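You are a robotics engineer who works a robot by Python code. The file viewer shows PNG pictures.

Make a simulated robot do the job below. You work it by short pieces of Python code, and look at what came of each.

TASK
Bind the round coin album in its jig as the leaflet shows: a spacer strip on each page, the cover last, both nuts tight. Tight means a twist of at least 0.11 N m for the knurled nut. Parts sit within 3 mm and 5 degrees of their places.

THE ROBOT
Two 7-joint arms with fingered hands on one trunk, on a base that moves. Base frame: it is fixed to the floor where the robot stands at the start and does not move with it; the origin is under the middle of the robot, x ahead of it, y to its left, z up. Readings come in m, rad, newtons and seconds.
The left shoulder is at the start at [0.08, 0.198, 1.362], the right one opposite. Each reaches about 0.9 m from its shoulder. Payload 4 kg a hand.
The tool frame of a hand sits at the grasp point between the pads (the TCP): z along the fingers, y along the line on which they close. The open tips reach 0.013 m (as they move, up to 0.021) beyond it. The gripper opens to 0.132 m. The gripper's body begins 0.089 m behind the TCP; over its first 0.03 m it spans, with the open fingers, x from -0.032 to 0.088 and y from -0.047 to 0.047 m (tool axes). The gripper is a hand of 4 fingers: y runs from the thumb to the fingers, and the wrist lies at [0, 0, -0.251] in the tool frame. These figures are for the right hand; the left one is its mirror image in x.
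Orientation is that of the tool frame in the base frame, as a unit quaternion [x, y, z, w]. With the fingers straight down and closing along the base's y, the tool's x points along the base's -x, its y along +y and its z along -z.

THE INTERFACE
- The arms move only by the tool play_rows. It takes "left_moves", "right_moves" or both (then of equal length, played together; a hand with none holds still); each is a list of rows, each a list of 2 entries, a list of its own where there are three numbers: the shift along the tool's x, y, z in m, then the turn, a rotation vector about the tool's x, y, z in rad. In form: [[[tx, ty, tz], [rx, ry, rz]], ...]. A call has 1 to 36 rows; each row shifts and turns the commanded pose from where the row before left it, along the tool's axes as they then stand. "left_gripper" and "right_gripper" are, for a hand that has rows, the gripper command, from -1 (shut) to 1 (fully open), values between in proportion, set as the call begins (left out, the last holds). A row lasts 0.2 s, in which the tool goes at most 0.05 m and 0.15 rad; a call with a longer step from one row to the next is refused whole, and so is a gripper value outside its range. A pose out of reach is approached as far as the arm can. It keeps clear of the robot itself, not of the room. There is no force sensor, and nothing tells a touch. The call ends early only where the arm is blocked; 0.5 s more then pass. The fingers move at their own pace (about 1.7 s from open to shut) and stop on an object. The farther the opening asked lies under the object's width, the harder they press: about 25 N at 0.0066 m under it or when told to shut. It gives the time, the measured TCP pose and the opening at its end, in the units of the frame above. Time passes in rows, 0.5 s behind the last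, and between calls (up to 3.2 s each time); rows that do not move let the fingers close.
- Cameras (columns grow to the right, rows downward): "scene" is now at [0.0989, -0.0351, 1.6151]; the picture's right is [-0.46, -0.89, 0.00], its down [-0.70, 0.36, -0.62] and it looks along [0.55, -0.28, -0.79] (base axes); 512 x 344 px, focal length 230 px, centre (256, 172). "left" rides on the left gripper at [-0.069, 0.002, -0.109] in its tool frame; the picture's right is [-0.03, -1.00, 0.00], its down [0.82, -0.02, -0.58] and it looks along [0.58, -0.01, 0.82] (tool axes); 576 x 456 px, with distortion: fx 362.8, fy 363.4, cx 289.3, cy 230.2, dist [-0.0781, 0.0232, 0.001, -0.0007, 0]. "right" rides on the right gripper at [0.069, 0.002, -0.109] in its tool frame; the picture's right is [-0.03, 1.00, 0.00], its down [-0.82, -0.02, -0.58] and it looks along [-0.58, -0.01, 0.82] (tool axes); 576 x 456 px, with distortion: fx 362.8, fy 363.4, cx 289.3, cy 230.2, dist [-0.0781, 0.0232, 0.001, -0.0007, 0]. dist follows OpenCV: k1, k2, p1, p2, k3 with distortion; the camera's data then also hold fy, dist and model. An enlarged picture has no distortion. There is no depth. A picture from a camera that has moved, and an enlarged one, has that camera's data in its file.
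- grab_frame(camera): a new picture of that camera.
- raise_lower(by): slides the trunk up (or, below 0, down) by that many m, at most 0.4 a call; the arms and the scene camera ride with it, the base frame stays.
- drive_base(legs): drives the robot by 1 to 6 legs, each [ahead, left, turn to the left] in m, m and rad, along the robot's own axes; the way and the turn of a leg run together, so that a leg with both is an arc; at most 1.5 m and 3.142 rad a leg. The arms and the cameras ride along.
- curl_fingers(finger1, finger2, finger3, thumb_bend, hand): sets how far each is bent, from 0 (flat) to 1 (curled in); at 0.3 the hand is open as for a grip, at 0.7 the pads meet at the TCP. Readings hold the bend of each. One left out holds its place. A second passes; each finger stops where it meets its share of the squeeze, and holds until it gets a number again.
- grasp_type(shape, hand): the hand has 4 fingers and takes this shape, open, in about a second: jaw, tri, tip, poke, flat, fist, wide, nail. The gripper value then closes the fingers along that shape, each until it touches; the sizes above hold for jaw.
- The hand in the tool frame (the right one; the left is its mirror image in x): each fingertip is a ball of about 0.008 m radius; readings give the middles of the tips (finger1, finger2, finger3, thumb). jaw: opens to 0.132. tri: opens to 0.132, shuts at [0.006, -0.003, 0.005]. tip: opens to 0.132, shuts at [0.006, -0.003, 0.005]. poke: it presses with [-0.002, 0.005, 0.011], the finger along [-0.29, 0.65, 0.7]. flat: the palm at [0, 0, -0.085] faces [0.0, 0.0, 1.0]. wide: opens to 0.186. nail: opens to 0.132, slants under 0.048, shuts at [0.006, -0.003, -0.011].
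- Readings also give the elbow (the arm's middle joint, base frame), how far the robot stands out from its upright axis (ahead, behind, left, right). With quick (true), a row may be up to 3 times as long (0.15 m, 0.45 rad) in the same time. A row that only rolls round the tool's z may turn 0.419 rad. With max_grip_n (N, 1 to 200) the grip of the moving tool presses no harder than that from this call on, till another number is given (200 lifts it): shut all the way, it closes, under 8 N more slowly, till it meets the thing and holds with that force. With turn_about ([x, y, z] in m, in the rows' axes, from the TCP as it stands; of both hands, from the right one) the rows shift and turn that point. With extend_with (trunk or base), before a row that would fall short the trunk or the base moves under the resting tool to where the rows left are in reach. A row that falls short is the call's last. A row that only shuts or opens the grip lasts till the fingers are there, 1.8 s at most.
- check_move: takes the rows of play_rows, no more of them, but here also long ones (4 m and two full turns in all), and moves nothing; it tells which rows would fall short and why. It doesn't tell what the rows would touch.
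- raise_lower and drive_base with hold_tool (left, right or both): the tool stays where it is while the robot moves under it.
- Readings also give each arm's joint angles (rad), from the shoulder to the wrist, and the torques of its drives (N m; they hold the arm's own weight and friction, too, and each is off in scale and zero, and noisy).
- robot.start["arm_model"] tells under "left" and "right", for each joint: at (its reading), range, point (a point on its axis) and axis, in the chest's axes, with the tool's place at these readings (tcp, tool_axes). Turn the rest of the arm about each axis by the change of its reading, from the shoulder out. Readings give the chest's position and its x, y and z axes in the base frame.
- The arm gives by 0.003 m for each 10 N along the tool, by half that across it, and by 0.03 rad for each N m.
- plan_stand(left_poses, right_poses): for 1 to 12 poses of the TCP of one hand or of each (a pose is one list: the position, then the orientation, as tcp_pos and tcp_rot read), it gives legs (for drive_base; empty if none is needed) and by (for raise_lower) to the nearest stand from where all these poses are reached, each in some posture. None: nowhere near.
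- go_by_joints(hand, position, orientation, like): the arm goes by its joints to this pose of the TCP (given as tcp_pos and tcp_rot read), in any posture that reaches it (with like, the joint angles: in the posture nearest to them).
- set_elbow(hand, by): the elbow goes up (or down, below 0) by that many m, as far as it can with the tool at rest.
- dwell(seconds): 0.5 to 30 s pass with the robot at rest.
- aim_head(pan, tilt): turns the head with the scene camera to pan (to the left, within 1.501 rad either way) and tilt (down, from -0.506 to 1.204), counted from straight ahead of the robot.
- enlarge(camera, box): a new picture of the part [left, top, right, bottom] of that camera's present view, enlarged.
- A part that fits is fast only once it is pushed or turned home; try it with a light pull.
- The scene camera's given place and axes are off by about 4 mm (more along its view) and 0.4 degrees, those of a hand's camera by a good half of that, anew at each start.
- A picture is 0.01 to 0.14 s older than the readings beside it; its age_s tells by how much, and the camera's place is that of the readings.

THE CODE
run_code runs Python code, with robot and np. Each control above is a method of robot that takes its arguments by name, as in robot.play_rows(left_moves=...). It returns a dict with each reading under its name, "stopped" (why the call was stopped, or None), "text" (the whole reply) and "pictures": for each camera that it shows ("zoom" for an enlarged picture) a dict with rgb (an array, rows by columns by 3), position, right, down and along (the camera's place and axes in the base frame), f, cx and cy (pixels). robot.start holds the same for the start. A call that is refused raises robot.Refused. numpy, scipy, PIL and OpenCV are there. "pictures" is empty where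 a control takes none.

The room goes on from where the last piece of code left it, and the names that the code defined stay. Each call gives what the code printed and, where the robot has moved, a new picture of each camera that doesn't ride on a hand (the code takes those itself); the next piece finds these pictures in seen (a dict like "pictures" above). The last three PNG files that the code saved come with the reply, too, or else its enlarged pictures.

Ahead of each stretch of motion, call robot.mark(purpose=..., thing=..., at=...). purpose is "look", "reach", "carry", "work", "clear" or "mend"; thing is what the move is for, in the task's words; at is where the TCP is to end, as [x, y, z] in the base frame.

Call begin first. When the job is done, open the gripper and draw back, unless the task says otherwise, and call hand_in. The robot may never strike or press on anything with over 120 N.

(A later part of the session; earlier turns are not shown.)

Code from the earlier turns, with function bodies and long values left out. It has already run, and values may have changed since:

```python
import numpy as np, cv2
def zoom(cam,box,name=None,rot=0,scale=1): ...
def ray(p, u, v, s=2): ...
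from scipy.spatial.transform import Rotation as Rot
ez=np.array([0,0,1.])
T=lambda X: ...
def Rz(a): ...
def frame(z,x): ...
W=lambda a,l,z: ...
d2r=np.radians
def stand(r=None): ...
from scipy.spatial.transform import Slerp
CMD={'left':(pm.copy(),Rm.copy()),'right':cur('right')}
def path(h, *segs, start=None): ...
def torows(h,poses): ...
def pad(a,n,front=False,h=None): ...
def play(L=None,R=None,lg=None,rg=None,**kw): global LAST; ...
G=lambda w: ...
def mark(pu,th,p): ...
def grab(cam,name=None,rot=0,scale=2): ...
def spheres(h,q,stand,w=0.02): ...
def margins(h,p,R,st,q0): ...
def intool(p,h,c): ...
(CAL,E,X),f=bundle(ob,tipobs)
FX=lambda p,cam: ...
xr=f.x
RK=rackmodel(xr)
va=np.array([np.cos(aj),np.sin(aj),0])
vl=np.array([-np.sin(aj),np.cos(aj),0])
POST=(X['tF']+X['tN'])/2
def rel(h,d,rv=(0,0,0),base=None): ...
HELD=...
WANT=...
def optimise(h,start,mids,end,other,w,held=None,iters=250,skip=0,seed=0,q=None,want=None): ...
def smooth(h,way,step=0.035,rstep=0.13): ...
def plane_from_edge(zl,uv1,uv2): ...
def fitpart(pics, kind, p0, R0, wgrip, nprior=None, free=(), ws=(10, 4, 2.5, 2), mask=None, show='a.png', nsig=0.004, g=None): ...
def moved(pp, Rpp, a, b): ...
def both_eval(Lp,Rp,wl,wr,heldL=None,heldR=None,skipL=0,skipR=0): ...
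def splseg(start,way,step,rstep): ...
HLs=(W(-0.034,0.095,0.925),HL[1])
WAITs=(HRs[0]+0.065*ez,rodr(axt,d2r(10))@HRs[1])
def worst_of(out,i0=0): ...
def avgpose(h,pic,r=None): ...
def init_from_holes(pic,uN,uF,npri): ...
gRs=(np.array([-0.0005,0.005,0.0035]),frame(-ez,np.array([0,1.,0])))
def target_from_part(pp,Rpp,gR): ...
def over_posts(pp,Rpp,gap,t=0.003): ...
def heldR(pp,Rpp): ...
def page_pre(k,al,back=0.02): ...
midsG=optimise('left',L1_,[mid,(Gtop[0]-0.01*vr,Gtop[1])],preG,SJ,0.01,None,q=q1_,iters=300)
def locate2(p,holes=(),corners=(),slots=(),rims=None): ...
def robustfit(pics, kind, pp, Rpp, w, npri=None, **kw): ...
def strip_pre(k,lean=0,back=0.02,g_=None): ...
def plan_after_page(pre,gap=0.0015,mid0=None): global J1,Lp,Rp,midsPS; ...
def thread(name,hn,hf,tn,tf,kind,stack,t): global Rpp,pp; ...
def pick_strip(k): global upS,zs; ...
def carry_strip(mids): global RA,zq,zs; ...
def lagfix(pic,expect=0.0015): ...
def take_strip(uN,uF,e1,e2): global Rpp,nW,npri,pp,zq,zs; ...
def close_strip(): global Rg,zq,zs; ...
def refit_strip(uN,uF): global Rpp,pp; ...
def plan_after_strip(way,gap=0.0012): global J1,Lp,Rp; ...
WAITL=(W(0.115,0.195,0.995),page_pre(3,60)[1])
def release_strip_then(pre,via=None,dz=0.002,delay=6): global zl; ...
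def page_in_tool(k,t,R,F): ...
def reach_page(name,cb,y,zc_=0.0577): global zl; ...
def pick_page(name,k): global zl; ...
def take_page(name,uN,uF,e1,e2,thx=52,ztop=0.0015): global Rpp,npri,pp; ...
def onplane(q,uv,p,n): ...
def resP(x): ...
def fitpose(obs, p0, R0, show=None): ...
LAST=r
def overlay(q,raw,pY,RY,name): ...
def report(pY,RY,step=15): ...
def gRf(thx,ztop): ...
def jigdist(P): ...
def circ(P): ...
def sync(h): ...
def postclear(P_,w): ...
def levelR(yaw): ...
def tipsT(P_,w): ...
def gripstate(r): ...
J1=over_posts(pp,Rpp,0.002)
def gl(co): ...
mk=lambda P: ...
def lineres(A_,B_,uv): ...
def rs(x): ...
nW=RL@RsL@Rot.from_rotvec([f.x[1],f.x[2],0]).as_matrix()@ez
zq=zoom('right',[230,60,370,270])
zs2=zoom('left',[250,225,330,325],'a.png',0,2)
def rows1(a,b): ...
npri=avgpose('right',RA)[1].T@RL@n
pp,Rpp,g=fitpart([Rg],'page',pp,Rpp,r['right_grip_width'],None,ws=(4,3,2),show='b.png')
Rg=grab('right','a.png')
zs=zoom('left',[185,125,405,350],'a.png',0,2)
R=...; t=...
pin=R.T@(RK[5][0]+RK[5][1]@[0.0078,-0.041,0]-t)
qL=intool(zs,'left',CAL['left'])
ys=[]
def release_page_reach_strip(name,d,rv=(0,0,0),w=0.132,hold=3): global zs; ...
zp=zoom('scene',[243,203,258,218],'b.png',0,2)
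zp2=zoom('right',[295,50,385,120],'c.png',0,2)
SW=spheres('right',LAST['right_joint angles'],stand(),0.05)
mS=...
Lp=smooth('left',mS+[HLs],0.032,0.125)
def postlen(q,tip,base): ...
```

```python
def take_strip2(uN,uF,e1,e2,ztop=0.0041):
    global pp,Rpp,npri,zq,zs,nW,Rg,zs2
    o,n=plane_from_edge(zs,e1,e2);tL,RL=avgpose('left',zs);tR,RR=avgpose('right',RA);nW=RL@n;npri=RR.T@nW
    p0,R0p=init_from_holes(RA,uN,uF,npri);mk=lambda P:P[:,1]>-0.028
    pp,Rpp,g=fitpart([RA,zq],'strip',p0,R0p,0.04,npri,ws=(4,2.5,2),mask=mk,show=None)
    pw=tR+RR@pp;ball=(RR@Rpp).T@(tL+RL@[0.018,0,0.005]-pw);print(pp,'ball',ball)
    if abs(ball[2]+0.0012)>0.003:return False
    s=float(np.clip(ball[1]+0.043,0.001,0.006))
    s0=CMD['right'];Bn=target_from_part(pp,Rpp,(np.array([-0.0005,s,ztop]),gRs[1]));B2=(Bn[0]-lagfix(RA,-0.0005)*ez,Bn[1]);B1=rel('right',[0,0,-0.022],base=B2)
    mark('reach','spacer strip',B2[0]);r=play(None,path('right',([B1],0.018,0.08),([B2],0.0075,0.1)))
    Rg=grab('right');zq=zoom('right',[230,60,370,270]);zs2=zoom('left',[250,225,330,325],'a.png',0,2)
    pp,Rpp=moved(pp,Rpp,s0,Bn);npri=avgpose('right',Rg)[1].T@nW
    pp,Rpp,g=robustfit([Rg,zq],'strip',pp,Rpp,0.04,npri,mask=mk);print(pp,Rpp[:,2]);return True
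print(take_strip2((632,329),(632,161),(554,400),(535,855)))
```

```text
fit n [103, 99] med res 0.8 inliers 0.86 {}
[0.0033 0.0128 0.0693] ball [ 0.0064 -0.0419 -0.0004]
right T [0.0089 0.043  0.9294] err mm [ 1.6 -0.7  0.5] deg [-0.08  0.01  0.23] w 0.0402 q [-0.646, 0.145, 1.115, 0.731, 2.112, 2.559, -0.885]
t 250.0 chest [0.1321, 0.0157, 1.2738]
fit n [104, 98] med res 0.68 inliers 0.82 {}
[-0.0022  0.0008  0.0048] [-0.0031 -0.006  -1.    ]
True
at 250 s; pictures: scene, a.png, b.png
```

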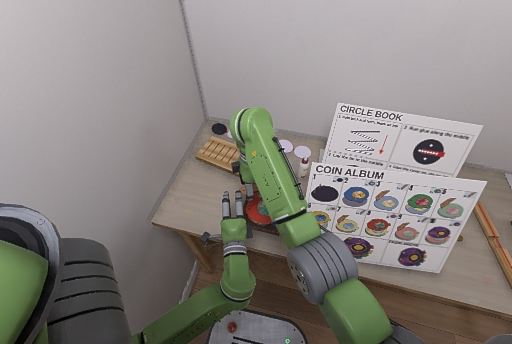

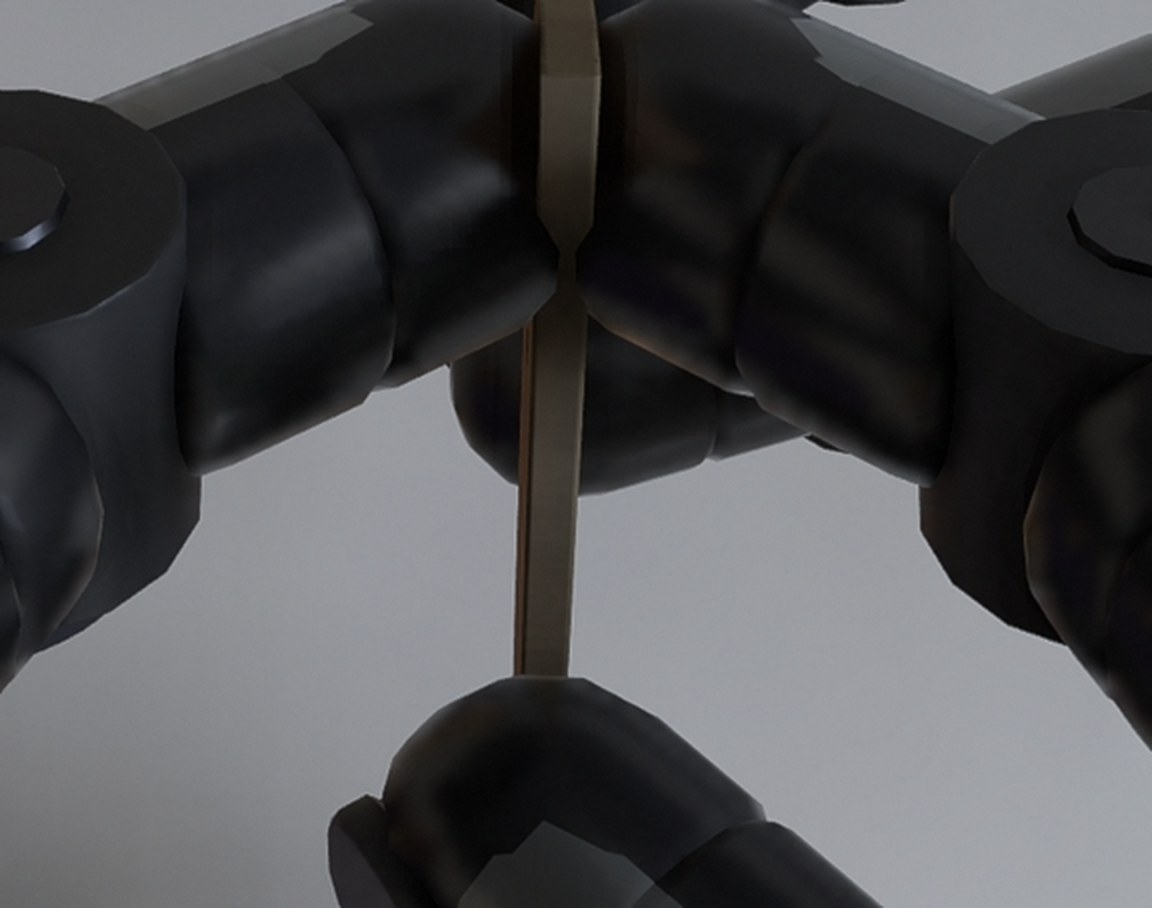

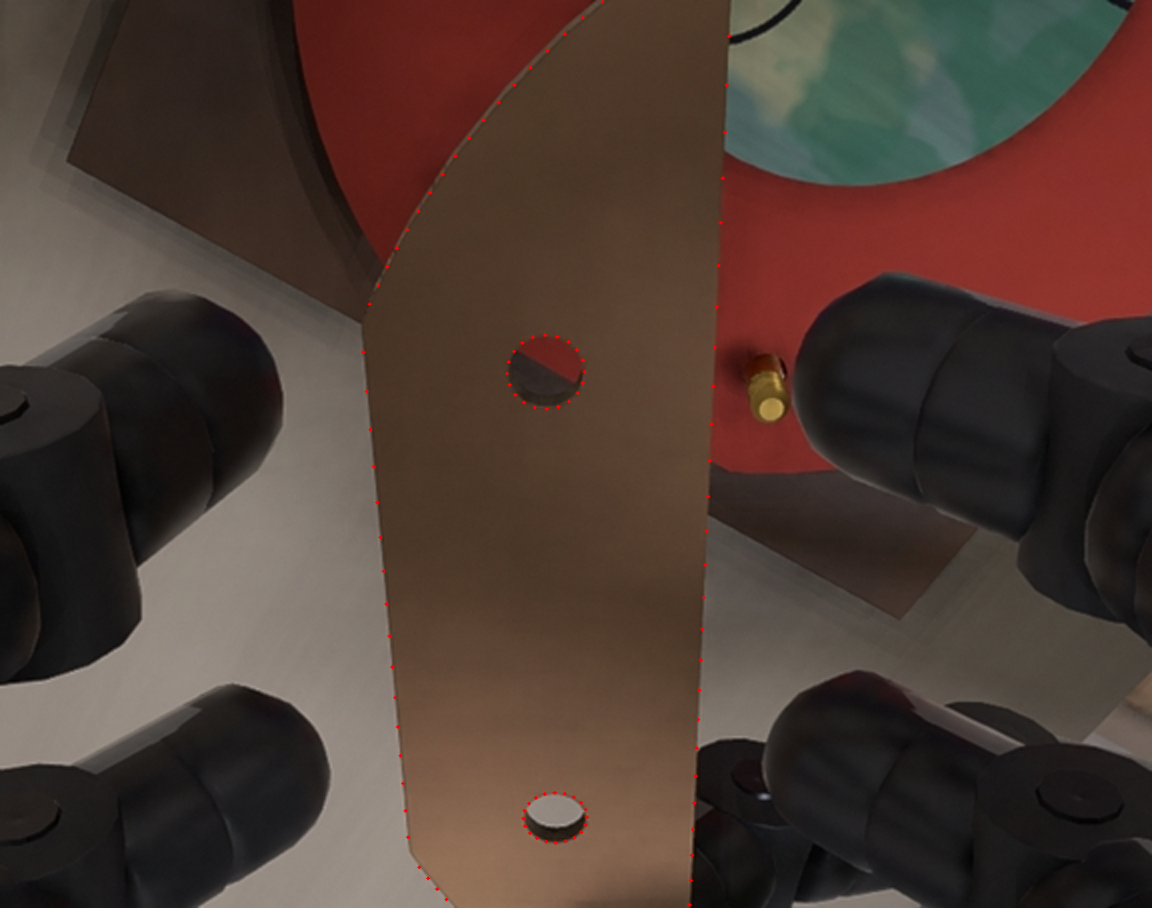

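```python
B3=rel('right',[0,0,0.001]);r=play(None,[B3,B3,B3],rg=-1,max_grip_n=5);print(r['right_fingertips'])
Rg=grab('right');zq=zoom('right',[230,60,370,270])
pp,Rpp,g=robustfit([Rg,zq],'strip',pp+[0,0,-0.001],Rpp,r['right_grip_width'],npri,mask=mk,nsig=0.01);print(pp,Rpp[:,2])
zs2=zoom('left',[250,225,330,325],'a.png',0,2)
print(WAITL,T(WAITL[0]),T(page_pre(0,62,0.028)[0]))
```

```text
right T [0.0077 0.0419 0.9265] err mm [ 0.1 -1.3 -1.4] deg [-0.08  0.01  0.23] w 0.0237 q [-0.644, 0.143, 1.11, 0.737, 2.115, 2.553, -0.88]
t 251.0 chest [0.1319, 0.0157, 1.2738]
[[0.0182, 0.0201, 0.0059], [-0.0175, 0.0195, 0.0054], [-0.019, -0.0197, 0.006], [0.0185, -0.0209, 0.0048]]
fit n [79, 73] med res 0.75 inliers 0.76 {}
[-0.0025  0.0005  0.0031] [-0.003  -0.0115 -0.9999]
(array([0.7677, 0.0891, 0.995 ]), array([[ 0.761 , -0.5118,  0.3988],
       [-0.4149, -0.8564, -0.3074],
       [ 0.4988,  0.0685, -0.864 ]])) [0.115 0.195 0.995] [0.1366 0.0781 0.9431]
at 251 s; pictures: scene, b.png, a.png
```

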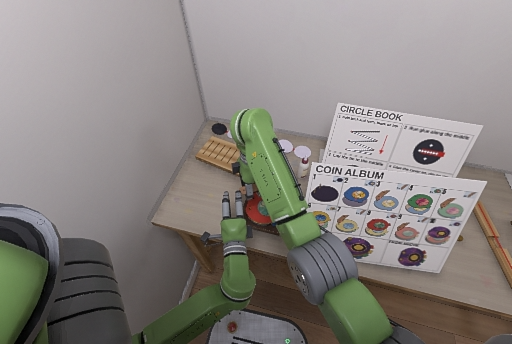

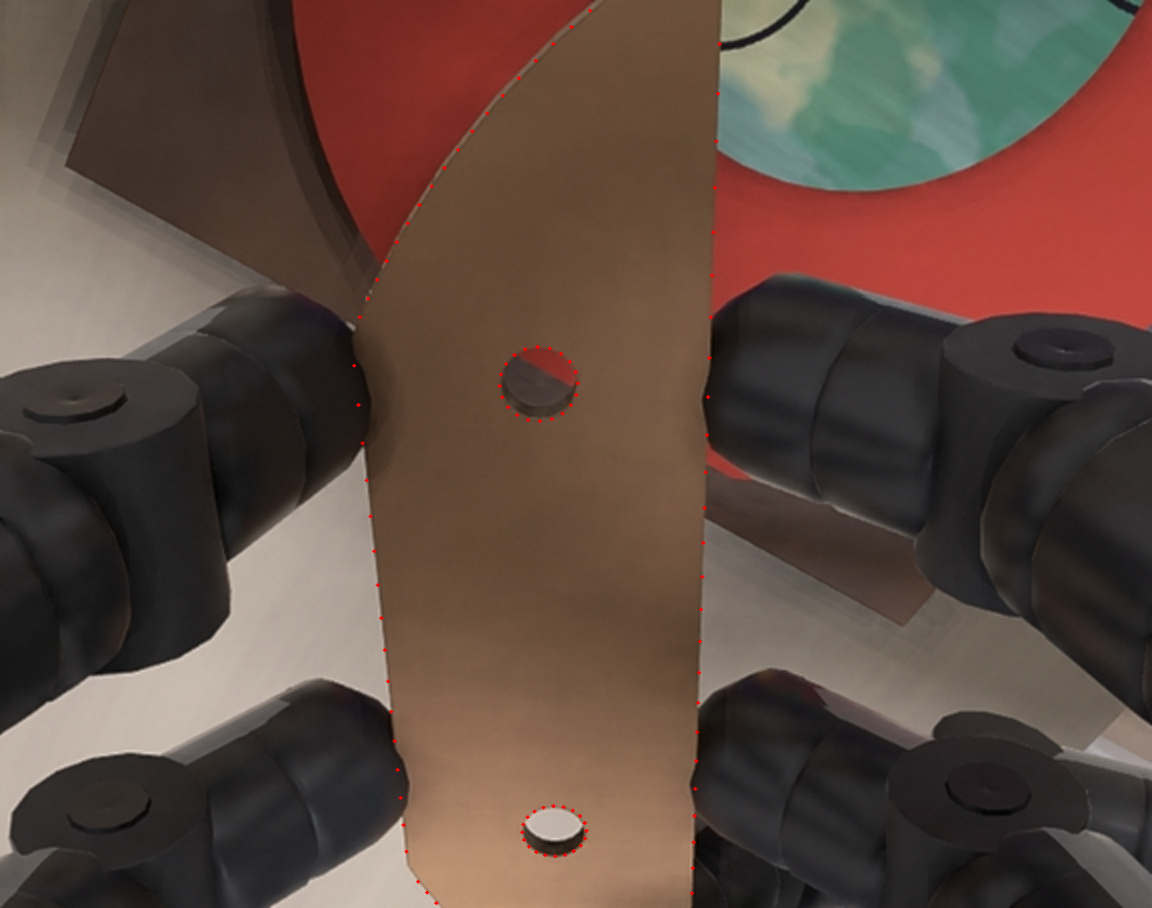

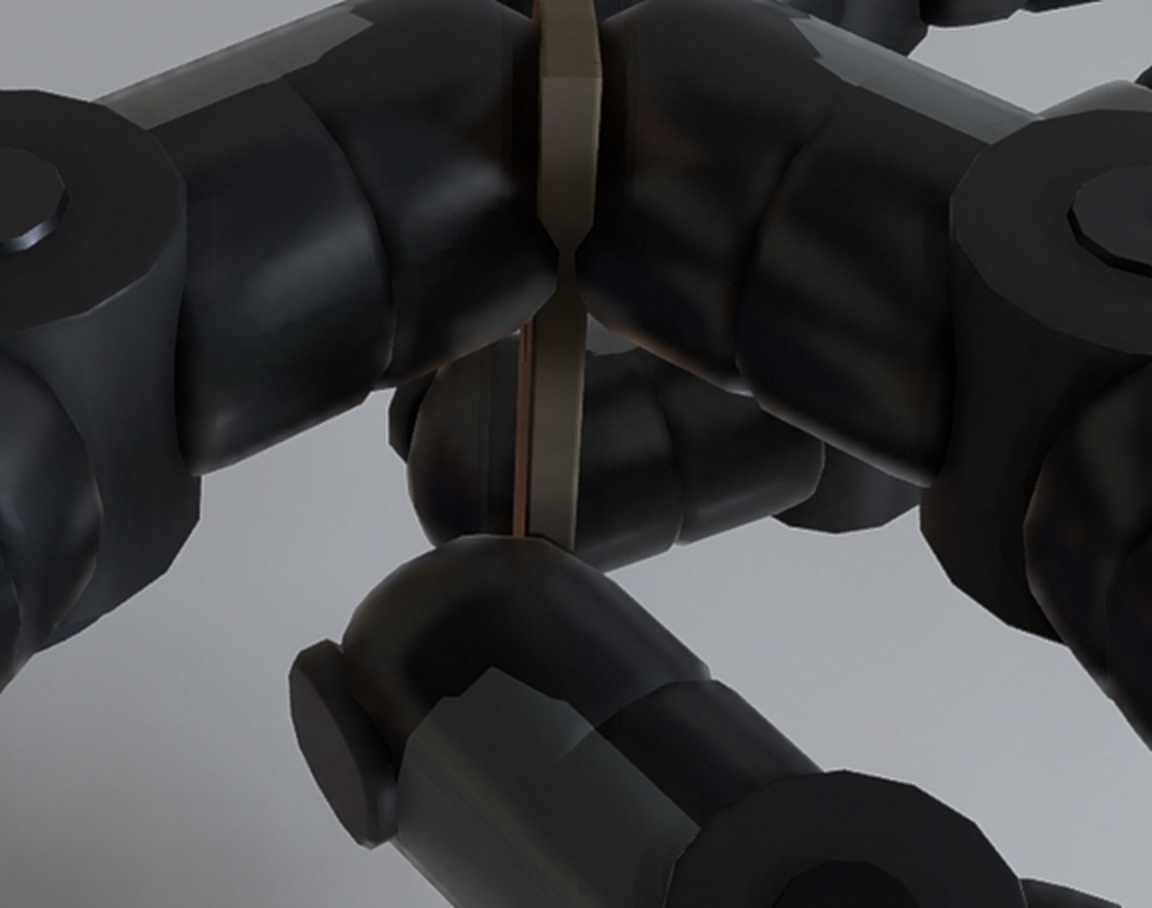

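```python
plan_after_strip([midsG[0],WAITL],gap=0.0038)
TL=Rot.from_rotvec(-va*d2r(8)).as_matrix();pv=POST+0.006*ez
J1=(pv+TL@(J1[0]-pv),TL@J1[1]);print('tool y up by',J1[1][2,1],T(J1[0]))
Jup=(J1[0]+0.025*ez,J1[1])
Rb=splseg(CMD['right'],[((CMD['right'][0]+Jup[0])/2+0.008*ez,Slerp([0,1],Rot.from_matrix([CMD['right'][1],J1[1]]))(0.6).as_matrix()),Jup],0.018,0.13)+path(None,([J1],0.007,0.1),start=Jup)
Rp=[CMD['right']]*8+Rb;n=max(len(Lp),len(Rp));Lp=pad(Lp,n);Rp=pad(Rp,n)
out=both_eval(Lp,Rp,0.010,0.021,None,heldR(pp,Rpp));wv=worst_of(out,5);print(out[-1][3],{k:round(v,3) for k,v in out[-1][0].items()})
print(n,robot.check_move(left_moves=torows('left',Lp),right_moves=torows('right',Rp))['text'].split('\n')[0][:200])
```

```text
{'Larms': 0.024, 'Lcol': 0.029, 'Lq6': 0.038, 'Rjig': 0.011, 'Rhjig': 0.004}
[ 0.2441  0.0614  0.7928  1.4954  1.2391 -2.4249 -0.9543] {'leaf': 0.268, 'wall': 0.075, 'table': 0.173, 'jig': 0.188, 'coin': 0.222, 'bottle': 0.273, 'pages': 0.125, 'rack': 0.152, 'arms': 0.084, 'col': 0.053, 'sing': np.float64(0.194), 'q6': np.float64(0.065)}
22 every row is in reach
tool y up by 0.1277523961891681 [0.0023 0.0414 0.8622]
{'Larms': 0.009, 'Lcol': 0.029, 'Lq6': 0.038, 'Rjig': 0.01, 'Rhjig': 0.004}
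[-0.7008  0.2051  1.0775  0.454   2.2037  2.3043 -1.6751] {'leaf': 0.268, 'wall': 0.075, 'table': 0.173, 'jig': 0.188, 'coin': 0.222, 'bottle': 0.273, 'pages': 0.125, 'rack': 0.152, 'arms': 0.055, 'col': 0.053, 'sing': np.float64(0.194), 'q6': np.float64(0.065)}
22 every row is in reach
at 251 s; pictures: scene
```

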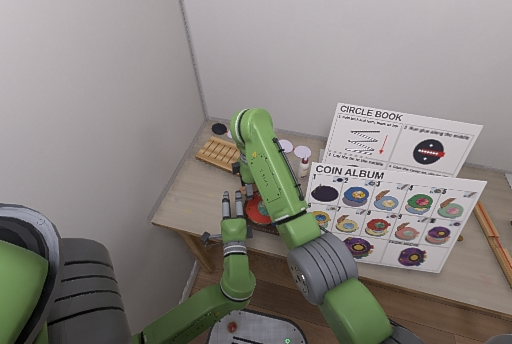

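```python
print([round(o[0]['arms'],3) for o in out])
J0=over_posts(pp,Rpp,0.0038,0.0023);Jup=(J0[0]+0.028*ez,J0[1])
Rb=splseg(CMD['right'],[((CMD['right'][0]+Jup[0])/2+0.008*ez,Slerp([0,1],Rot.from_matrix([CMD['right'][1],J0[1]]))(0.6).as_matrix()),Jup],0.014,0.1)+path(None,([(J1[0]+0.006*ez,J1[1])],0.006,0.04),([J1],0.006,0.1),start=Jup)
Rp=[CMD['right']]*7+Rb;n=max(len(Lp),len(Rp));Lp=pad(Lp,n);Rp=pad(Rp,n)
out=both_eval(Lp,Rp,0.010,0.021,None,heldR(pp,Rpp));wv=worst_of(out,5);print(n,[round(o[0]['arms'],3) for o in out])
print(robot.check_move(left_moves=torows('left',Lp),right_moves=torows('right',Rp))['text'].split('\n')[0][:200])
```

```text
[0.005, 0.005, 0.004, 0.009, 0.016, 0.024, 0.048, 0.075, 0.093, 0.085, 0.061, 0.044, 0.035, 0.029, 0.019, 0.01, 0.009, 0.014, 0.021, 0.03, 0.042, 0.055]
{'Larms': 0.024, 'Lcol': 0.029, 'Lq6': 0.038, 'Rjig': 0.01, 'Rhjig': 0.004}
23 [0.005, 0.005, 0.004, 0.009, 0.016, 0.024, 0.048, 0.076, 0.094, 0.086, 0.064, 0.052, 0.046, 0.043, 0.04, 0.035, 0.034, 0.04, 0.041, 0.045, 0.05, 0.056, 0.055]
every row is in reach
at 251 s; pictures: scene
```

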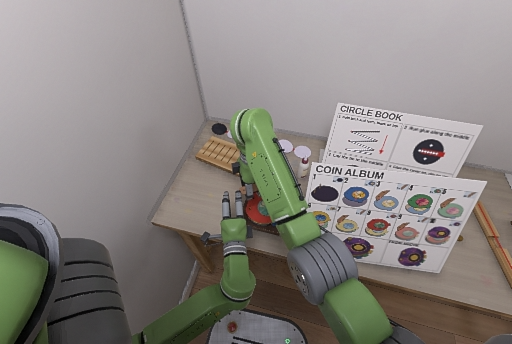

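```python
mark('carry','spacer strip',J1[0]);r=play(Lp,Rp,lg=G(0.010));print(r['right_fingertips'])
zh=zoom('right',[235,125,355,260],'c.png',0,2)
```

```text
left T [0.1164 0.1926 0.9954] err mm [ 0.5 -2.7  0.4] deg [-0.15  0.21 -0.26] w 0.0098 q [0.236, 0.03, 0.867, 1.435, 1.213, -2.391, -0.979]
right T [0.002  0.0418 0.8639] err mm [-0.2  0.4  1.7] deg [-0.24 -0.02  0.17] w 0.0 q [-0.702, 0.204, 1.07, 0.48, 2.18, 2.33, -1.696]
t 256.6 chest [0.1331, 0.0167, 1.2734]
[[0.0177, 0.0038, 0.0049], [-0.018, 0.0052, 0.0051], [-0.0172, -0.0045, 0.0042], [0.0184, -0.0047, 0.0043]]
at 257 s; pictures: scene, c.png
```

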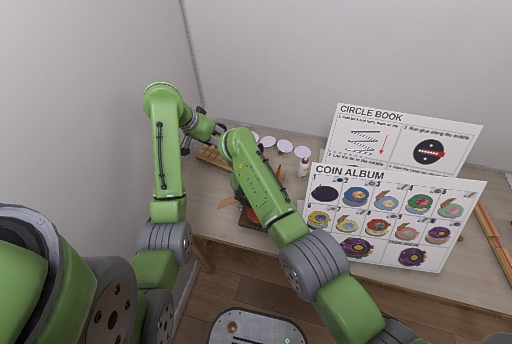

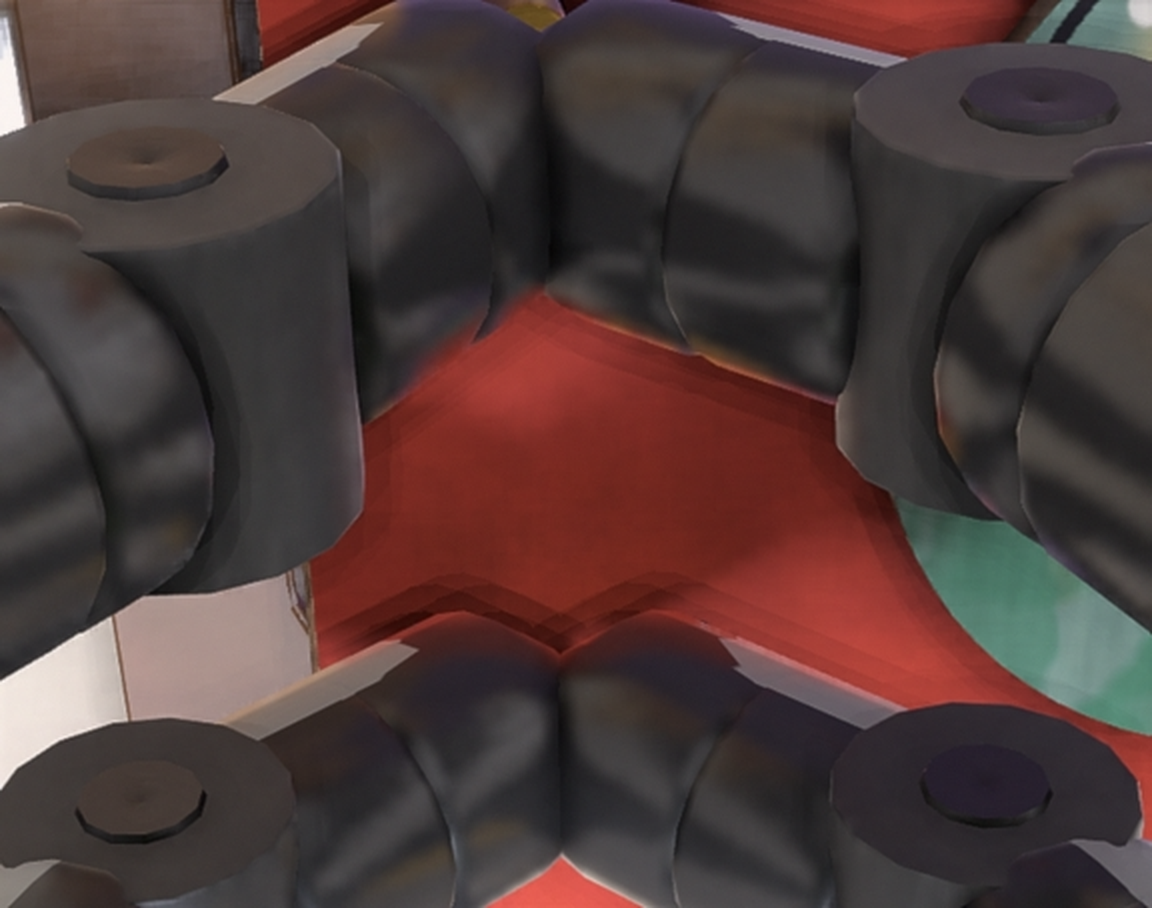

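```python
z2=zoom('scene',[205,180,265,230],'a.png',0,2);Rg2=grab('right','b.png');Lg=grab('left','c.png')
```

```text
at 257 s; pictures: a.png, b.png, c.png
```

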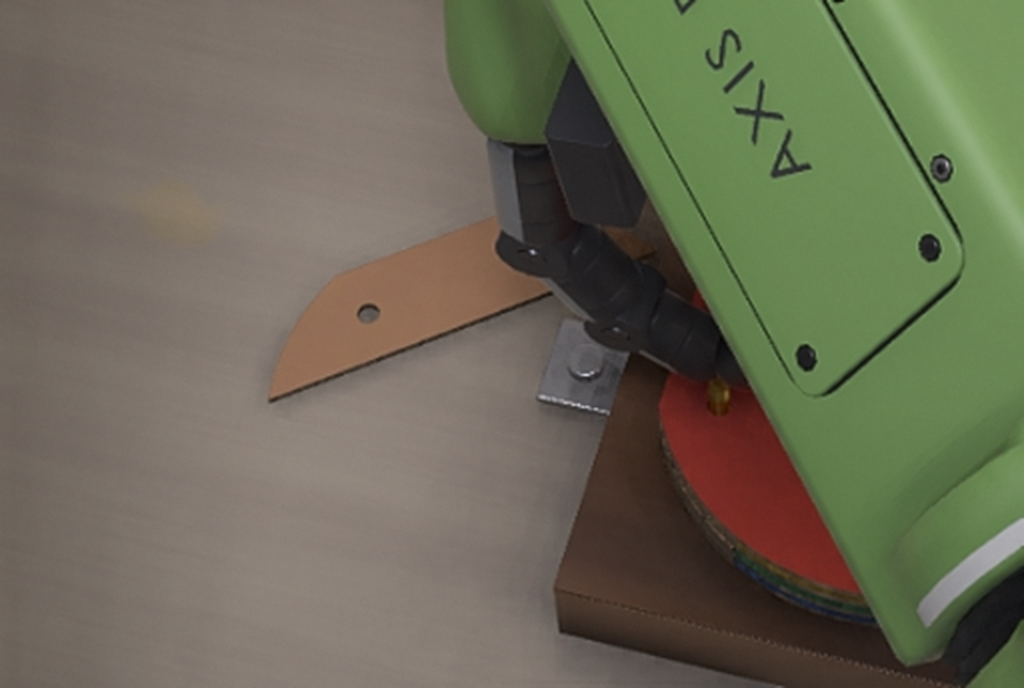

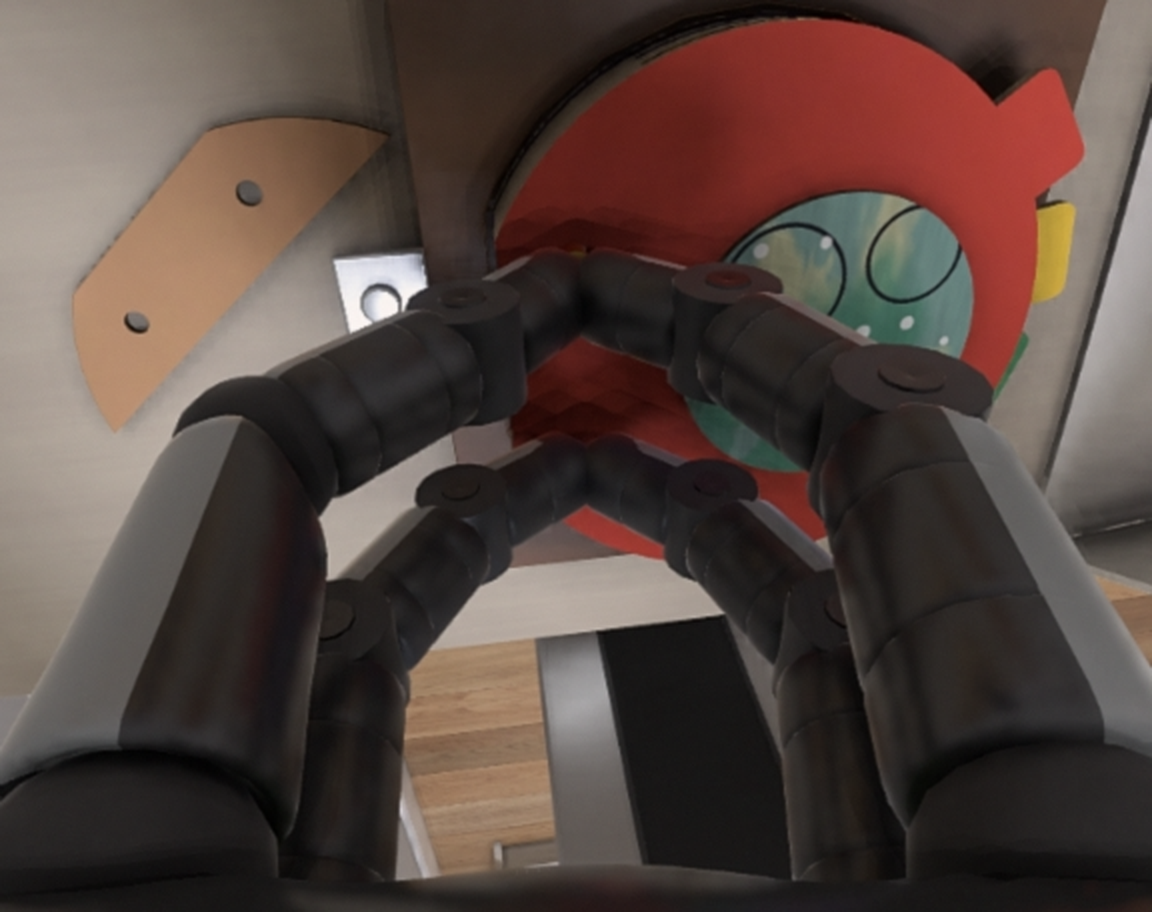

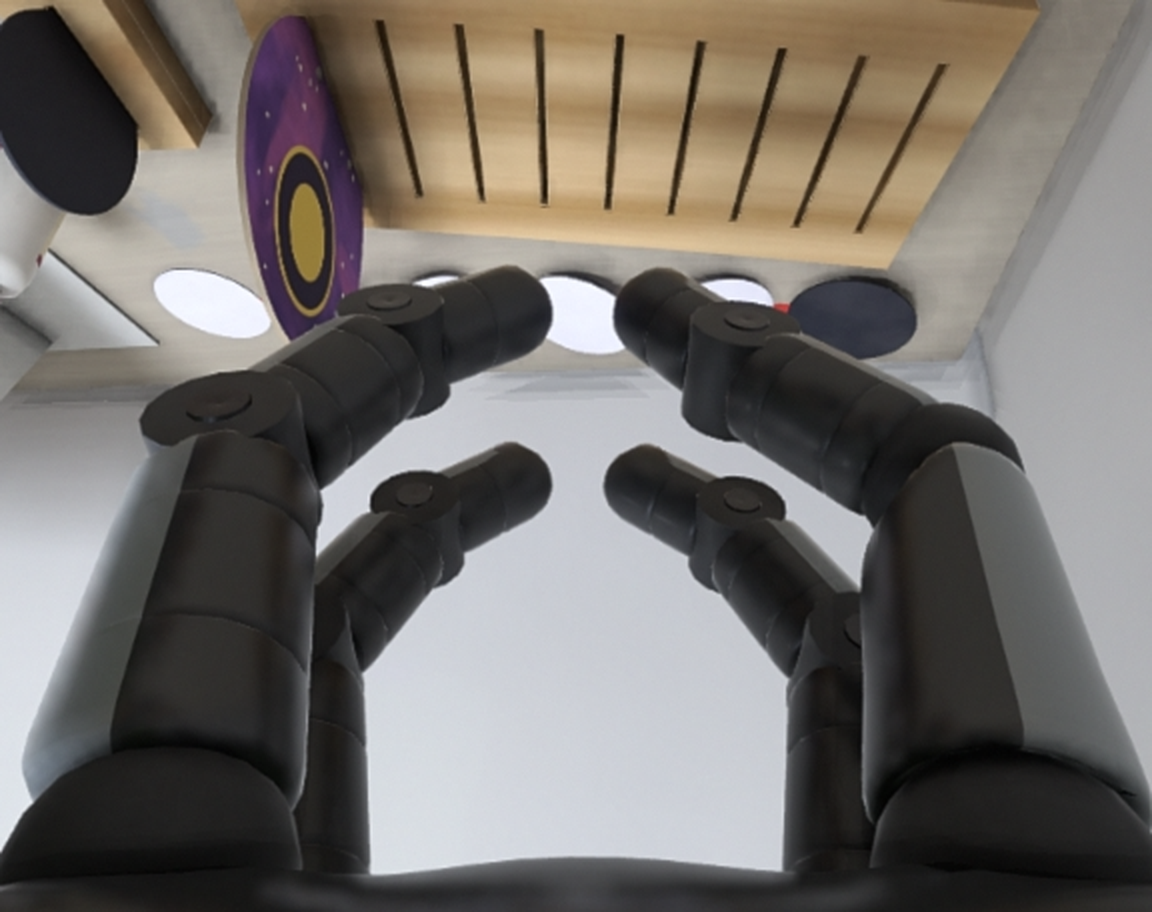

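```python
zS=FX(z2,'scene');qR=FX(Rg2,'right');zt2=0.8022*ez
hN_=onplane(qR,(137,322),zt2,ez);hF_=onplane(qR,(248,193),zt2,ez);print(T(hN_),T(hF_),np.linalg.norm(hF_-hN_),T(onplane(zS,(368,313),zt2,ez)))
cN=onplane(qR,(116,430),zt2,ez);cF=onplane(qR,(387,136),zt2,ez);print(T(cN),T(cF),T(onplane(zS,(270,399),zt2,ez)))
vS=(cF-cN)/np.linalg.norm(cF-cN);uS=np.cross(vS,ez);oS=(hN_+hF_)/2;RS=np.c_[uS,vS,ez];print('centre',T(oS),'yaw',np.degrees(np.arctan2(vS@vl,vS@va)),(cN-oS)@uS)
Rk=frame(-ez,vS);Pk=(oS-0.006*vS+0.03*ez,Rk)
print(margins('right',*Pk,stand(),LAST['right_joint angles']),margins('right',Pk[0]-0.03*ez,Rk,stand(),LAST['right_joint angles']))
c0=CMD['right'];U=(c0[0]+0.03*ez,c0[1])
Rp=path('right',([U],0.015,0.1))+splseg(U,[((U[0]+Pk[0])/2+0.03*ez,Slerp([0,1],Rot.from_matrix([U[1],Rk]))(0.6).as_matrix()),(Pk[0]+0.02*ez,Rk),Pk],0.02,0.12)
out=both_eval([CMD['left']]*len(Rp),Rp,0.01,0.132);worst_of(out,2);print([round(o[0]['arms'],3) for o in out])
```

```text
[0.0012 0.1406 0.8022] [0.0283 0.1067 0.8022] 0.04337571575647346 [0.0008 0.1423 0.8022]
[-0.0274  0.1566  0.8022] [0.0377 0.0747 0.8022] [-0.0288  0.1583  0.8022]
centre [0.0148 0.1237 0.8022] yaw -51.508983130746685 0.012518632110829169
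(np.float64(0.52), array([-0.76,  0.63,  0.21,  0.94,  2.34,  2.23, -0.66]), 0.055) (np.float64(0.44), array([-0.76,  0.66,  0.14,  0.9 ,  2.42,  2.1 , -0.58]), 0.055)
{'Larms': 0.001, 'Rtable': 0.019, 'Rjig': -0.005, 'Rrack': 0.04}
[0.055, 0.053, 0.051, 0.047, 0.042, 0.035, 0.027, 0.018, 0.01, 0.004, 0.001, 0.001]
at 257 s; pictures: none, as the robot has not moved
```

```python
Pd=(Pk[0]-0.028*ez,Rk)
for a_,l_,z_,yw in[(0.15,0.24,1.0,0),(0.17,0.24,0.98,0),(0.18,0.22,0.98,0),(0.19,0.24,0.97,0),(0.15,0.26,1.0,10),(0.19,0.22,0.96,-8)]:
    WL=(W(a_,l_,z_),Rz(d2r(yw))@WAITL[1]);Lp=pad(path('left',([WL],0.02,0.1)),len(Rp)+1)
    out=both_eval(Lp,Rp+[Pd],0.01,0.04);print((a_,l_,z_,yw),end=' ');worst_of(out,2)
```

```text
(0.15, 0.24, 1.0, 0) {'Lwall': 0.03, 'Rtable': -0.006, 'Rjig': 0.008}
(0.17, 0.24, 0.98, 0) {'Lwall': 0.03, 'Larms': 0.035, 'Rtable': -0.006, 'Rjig': 0.008}
(0.18, 0.22, 0.98, 0) {'Larms': 0.017, 'Rtable': -0.006, 'Rjig': 0.008}
(0.19, 0.24, 0.97, 0) {'Lwall': 0.03, 'Larms': 0.028, 'Rtable': -0.006, 'Rjig': 0.008}
(0.15, 0.26, 1.0, 10) {'Lwall': 0.032, 'Rtable': -0.006, 'Rjig': 0.008}
(0.19, 0.22, 0.96, -8) {'Lwall': 0.033, 'Larms': 0.023, 'Rtable': -0.006, 'Rjig': 0.008}
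at 257 s; pictures: none, as the robot has not moved
```

```python
WL=(W(0.15,0.24,1.0),WAITL[1]);Ph=(Pk[0]+0.045*ez,Rk)
Rp=path('right',([U],0.015,0.1))+splseg(U,[((U[0]+Ph[0])/2+0.008*ez,Slerp([0,1],Rot.from_matrix([U[1],Rk]))(0.55).as_matrix()),Ph],0.02,0.13)
Lp=pad(path('left',([WL],0.018,0.1)),len(Rp));out=both_eval(Lp,Rp,0.01,0.0);wv=worst_of(out,1);worst_of(both_eval(Lp[-1:],Rp[-1:],0.01,0.132))
assert wv>0.009
mark('mend','spacer strip',Ph[0]);r=play(Lp,Rp)
r=robot.grasp_type(shape='nail',hand='right');LAST=r;print(r['right_shape'],r['right_grip_width'],r['right_bend'],r['right_fingertips'])
Rg2=grab('right','b.png');z2=zoom('scene',[195,160,275,230],'a.png',0,2)
```

```text
{'Lwall': 0.03, 'Rjig': 0.026}
{'Lwall': 0.03, 'Rjig': 0.029}
left T [0.1509 0.2369 1.001 ] err mm [-0.1 -3.3  1. ] deg [-0.15  0.21 -0.26] w 0.0098 q [0.307, 0.213, 0.785, 1.285, 1.199, -2.334, -1.087]
right T [0.0104 0.1282 0.8767] err mm [-0.7  0.1 -0.5] deg [-0.15  0.39 -0.02] w 0.0 q [-0.763, 0.524, 0.635, 0.648, 2.316, 2.276, -0.688]
t 258.9 chest [0.1326, 0.0178, 1.2727]
nail 0.1223 [0.33, 0.32, 0.33, 0.33] [[0.0178, 0.0689, 0.0067], [-0.0183, 0.0702, 0.0075], [-0.0179, -0.0696, 0.007], [0.0192, -0.0717, 0.0069]]
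at 260 s; pictures: scene, b.png, a.png
```

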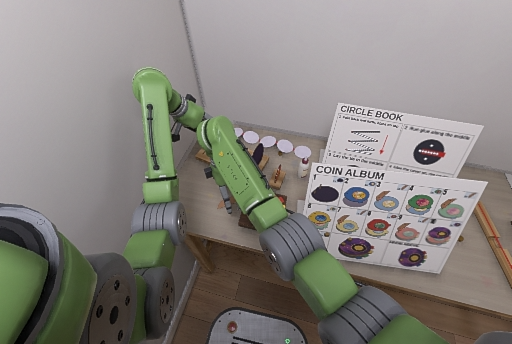

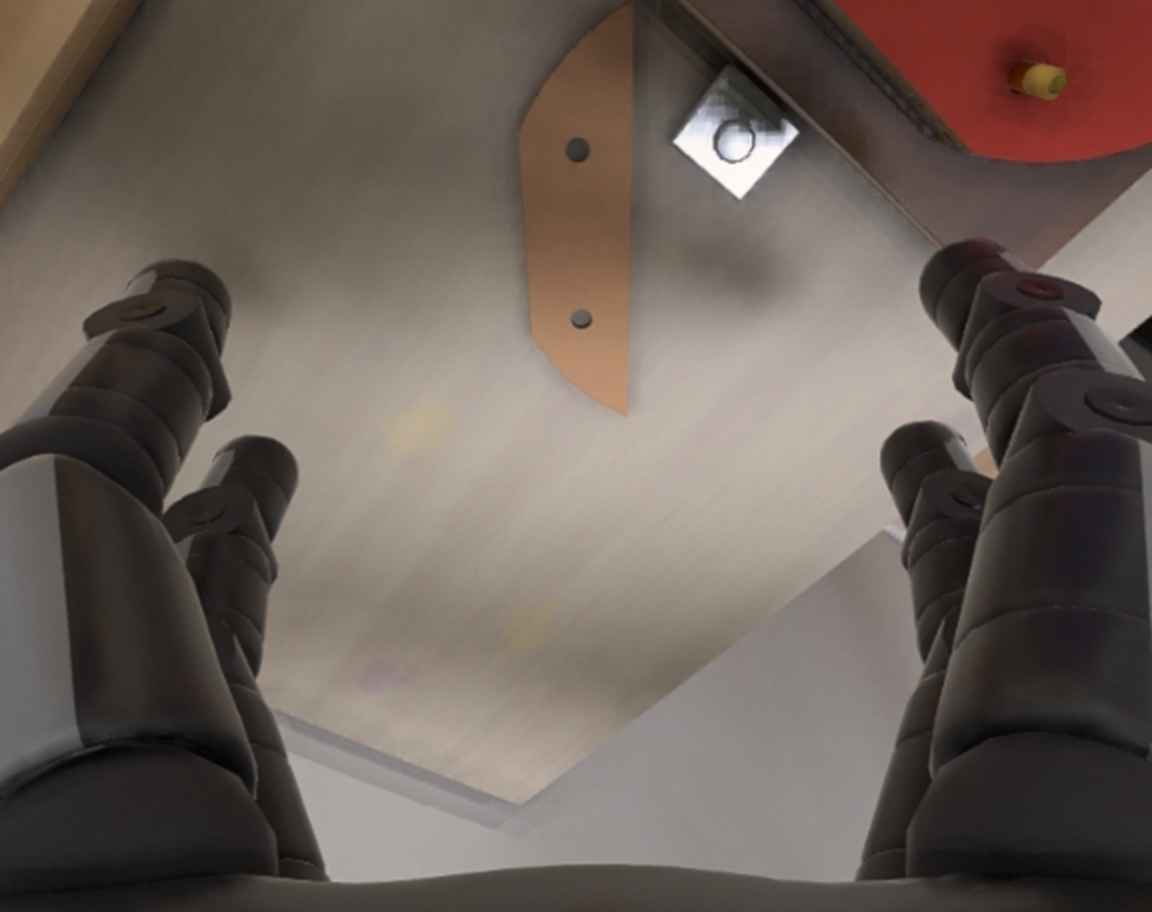

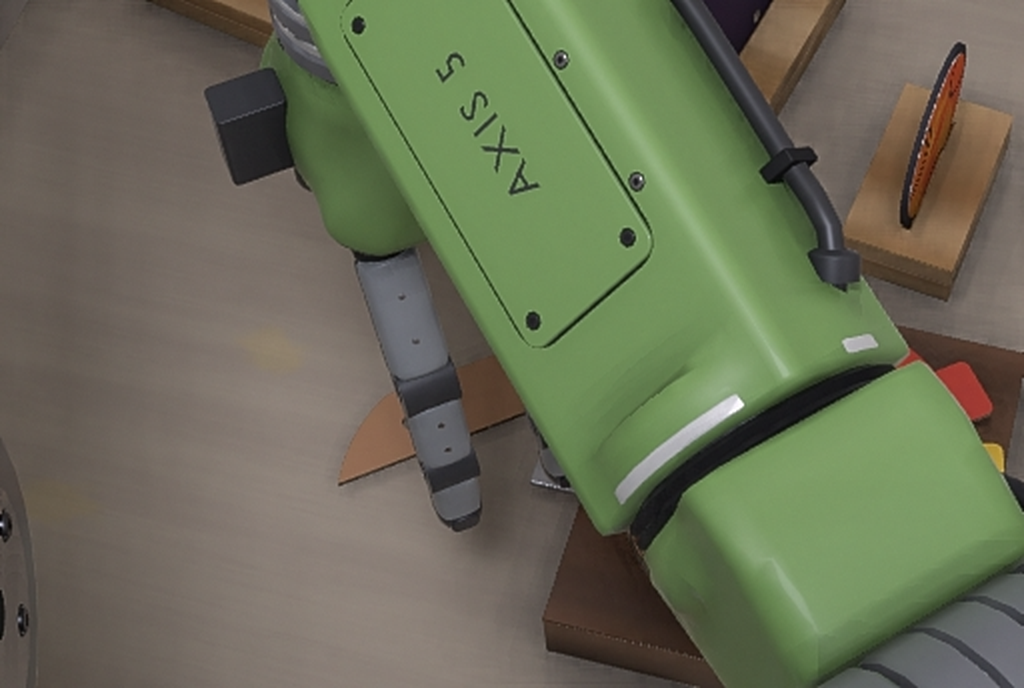

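```python
Pm=(Ph[0]-0.022*ez,Rk);mark('mend','spacer strip',Pm[0])
r=play(None,path('right',([Pm],0.0035,0.1)),rg=G(0.037));print(r['right_bend'],r['right_fingertips'])
Rg2=grab('right','b.png');z2=zoom('scene',[200,170,270,230],'a.png',0,2)
```

```text
right T [0.0108 0.1285 0.8546] err mm [-0.2  0.3 -0.6] deg [-0.05  0.32  0.21] w 0.044 q [-0.761, 0.525, 0.579, 0.66, 2.36, 2.208, -0.649]
t 261.8 chest [0.1325, 0.0175, 1.2727]
[0.64, 0.64, 0.64, 0.46] [[0.0183, 0.0257, -0.011], [-0.0179, 0.026, -0.0116], [-0.018, -0.0258, -0.0121], [0.0185, -0.0298, -0.0074]]
at 262 s; pictures: scene, b.png, a.png
```

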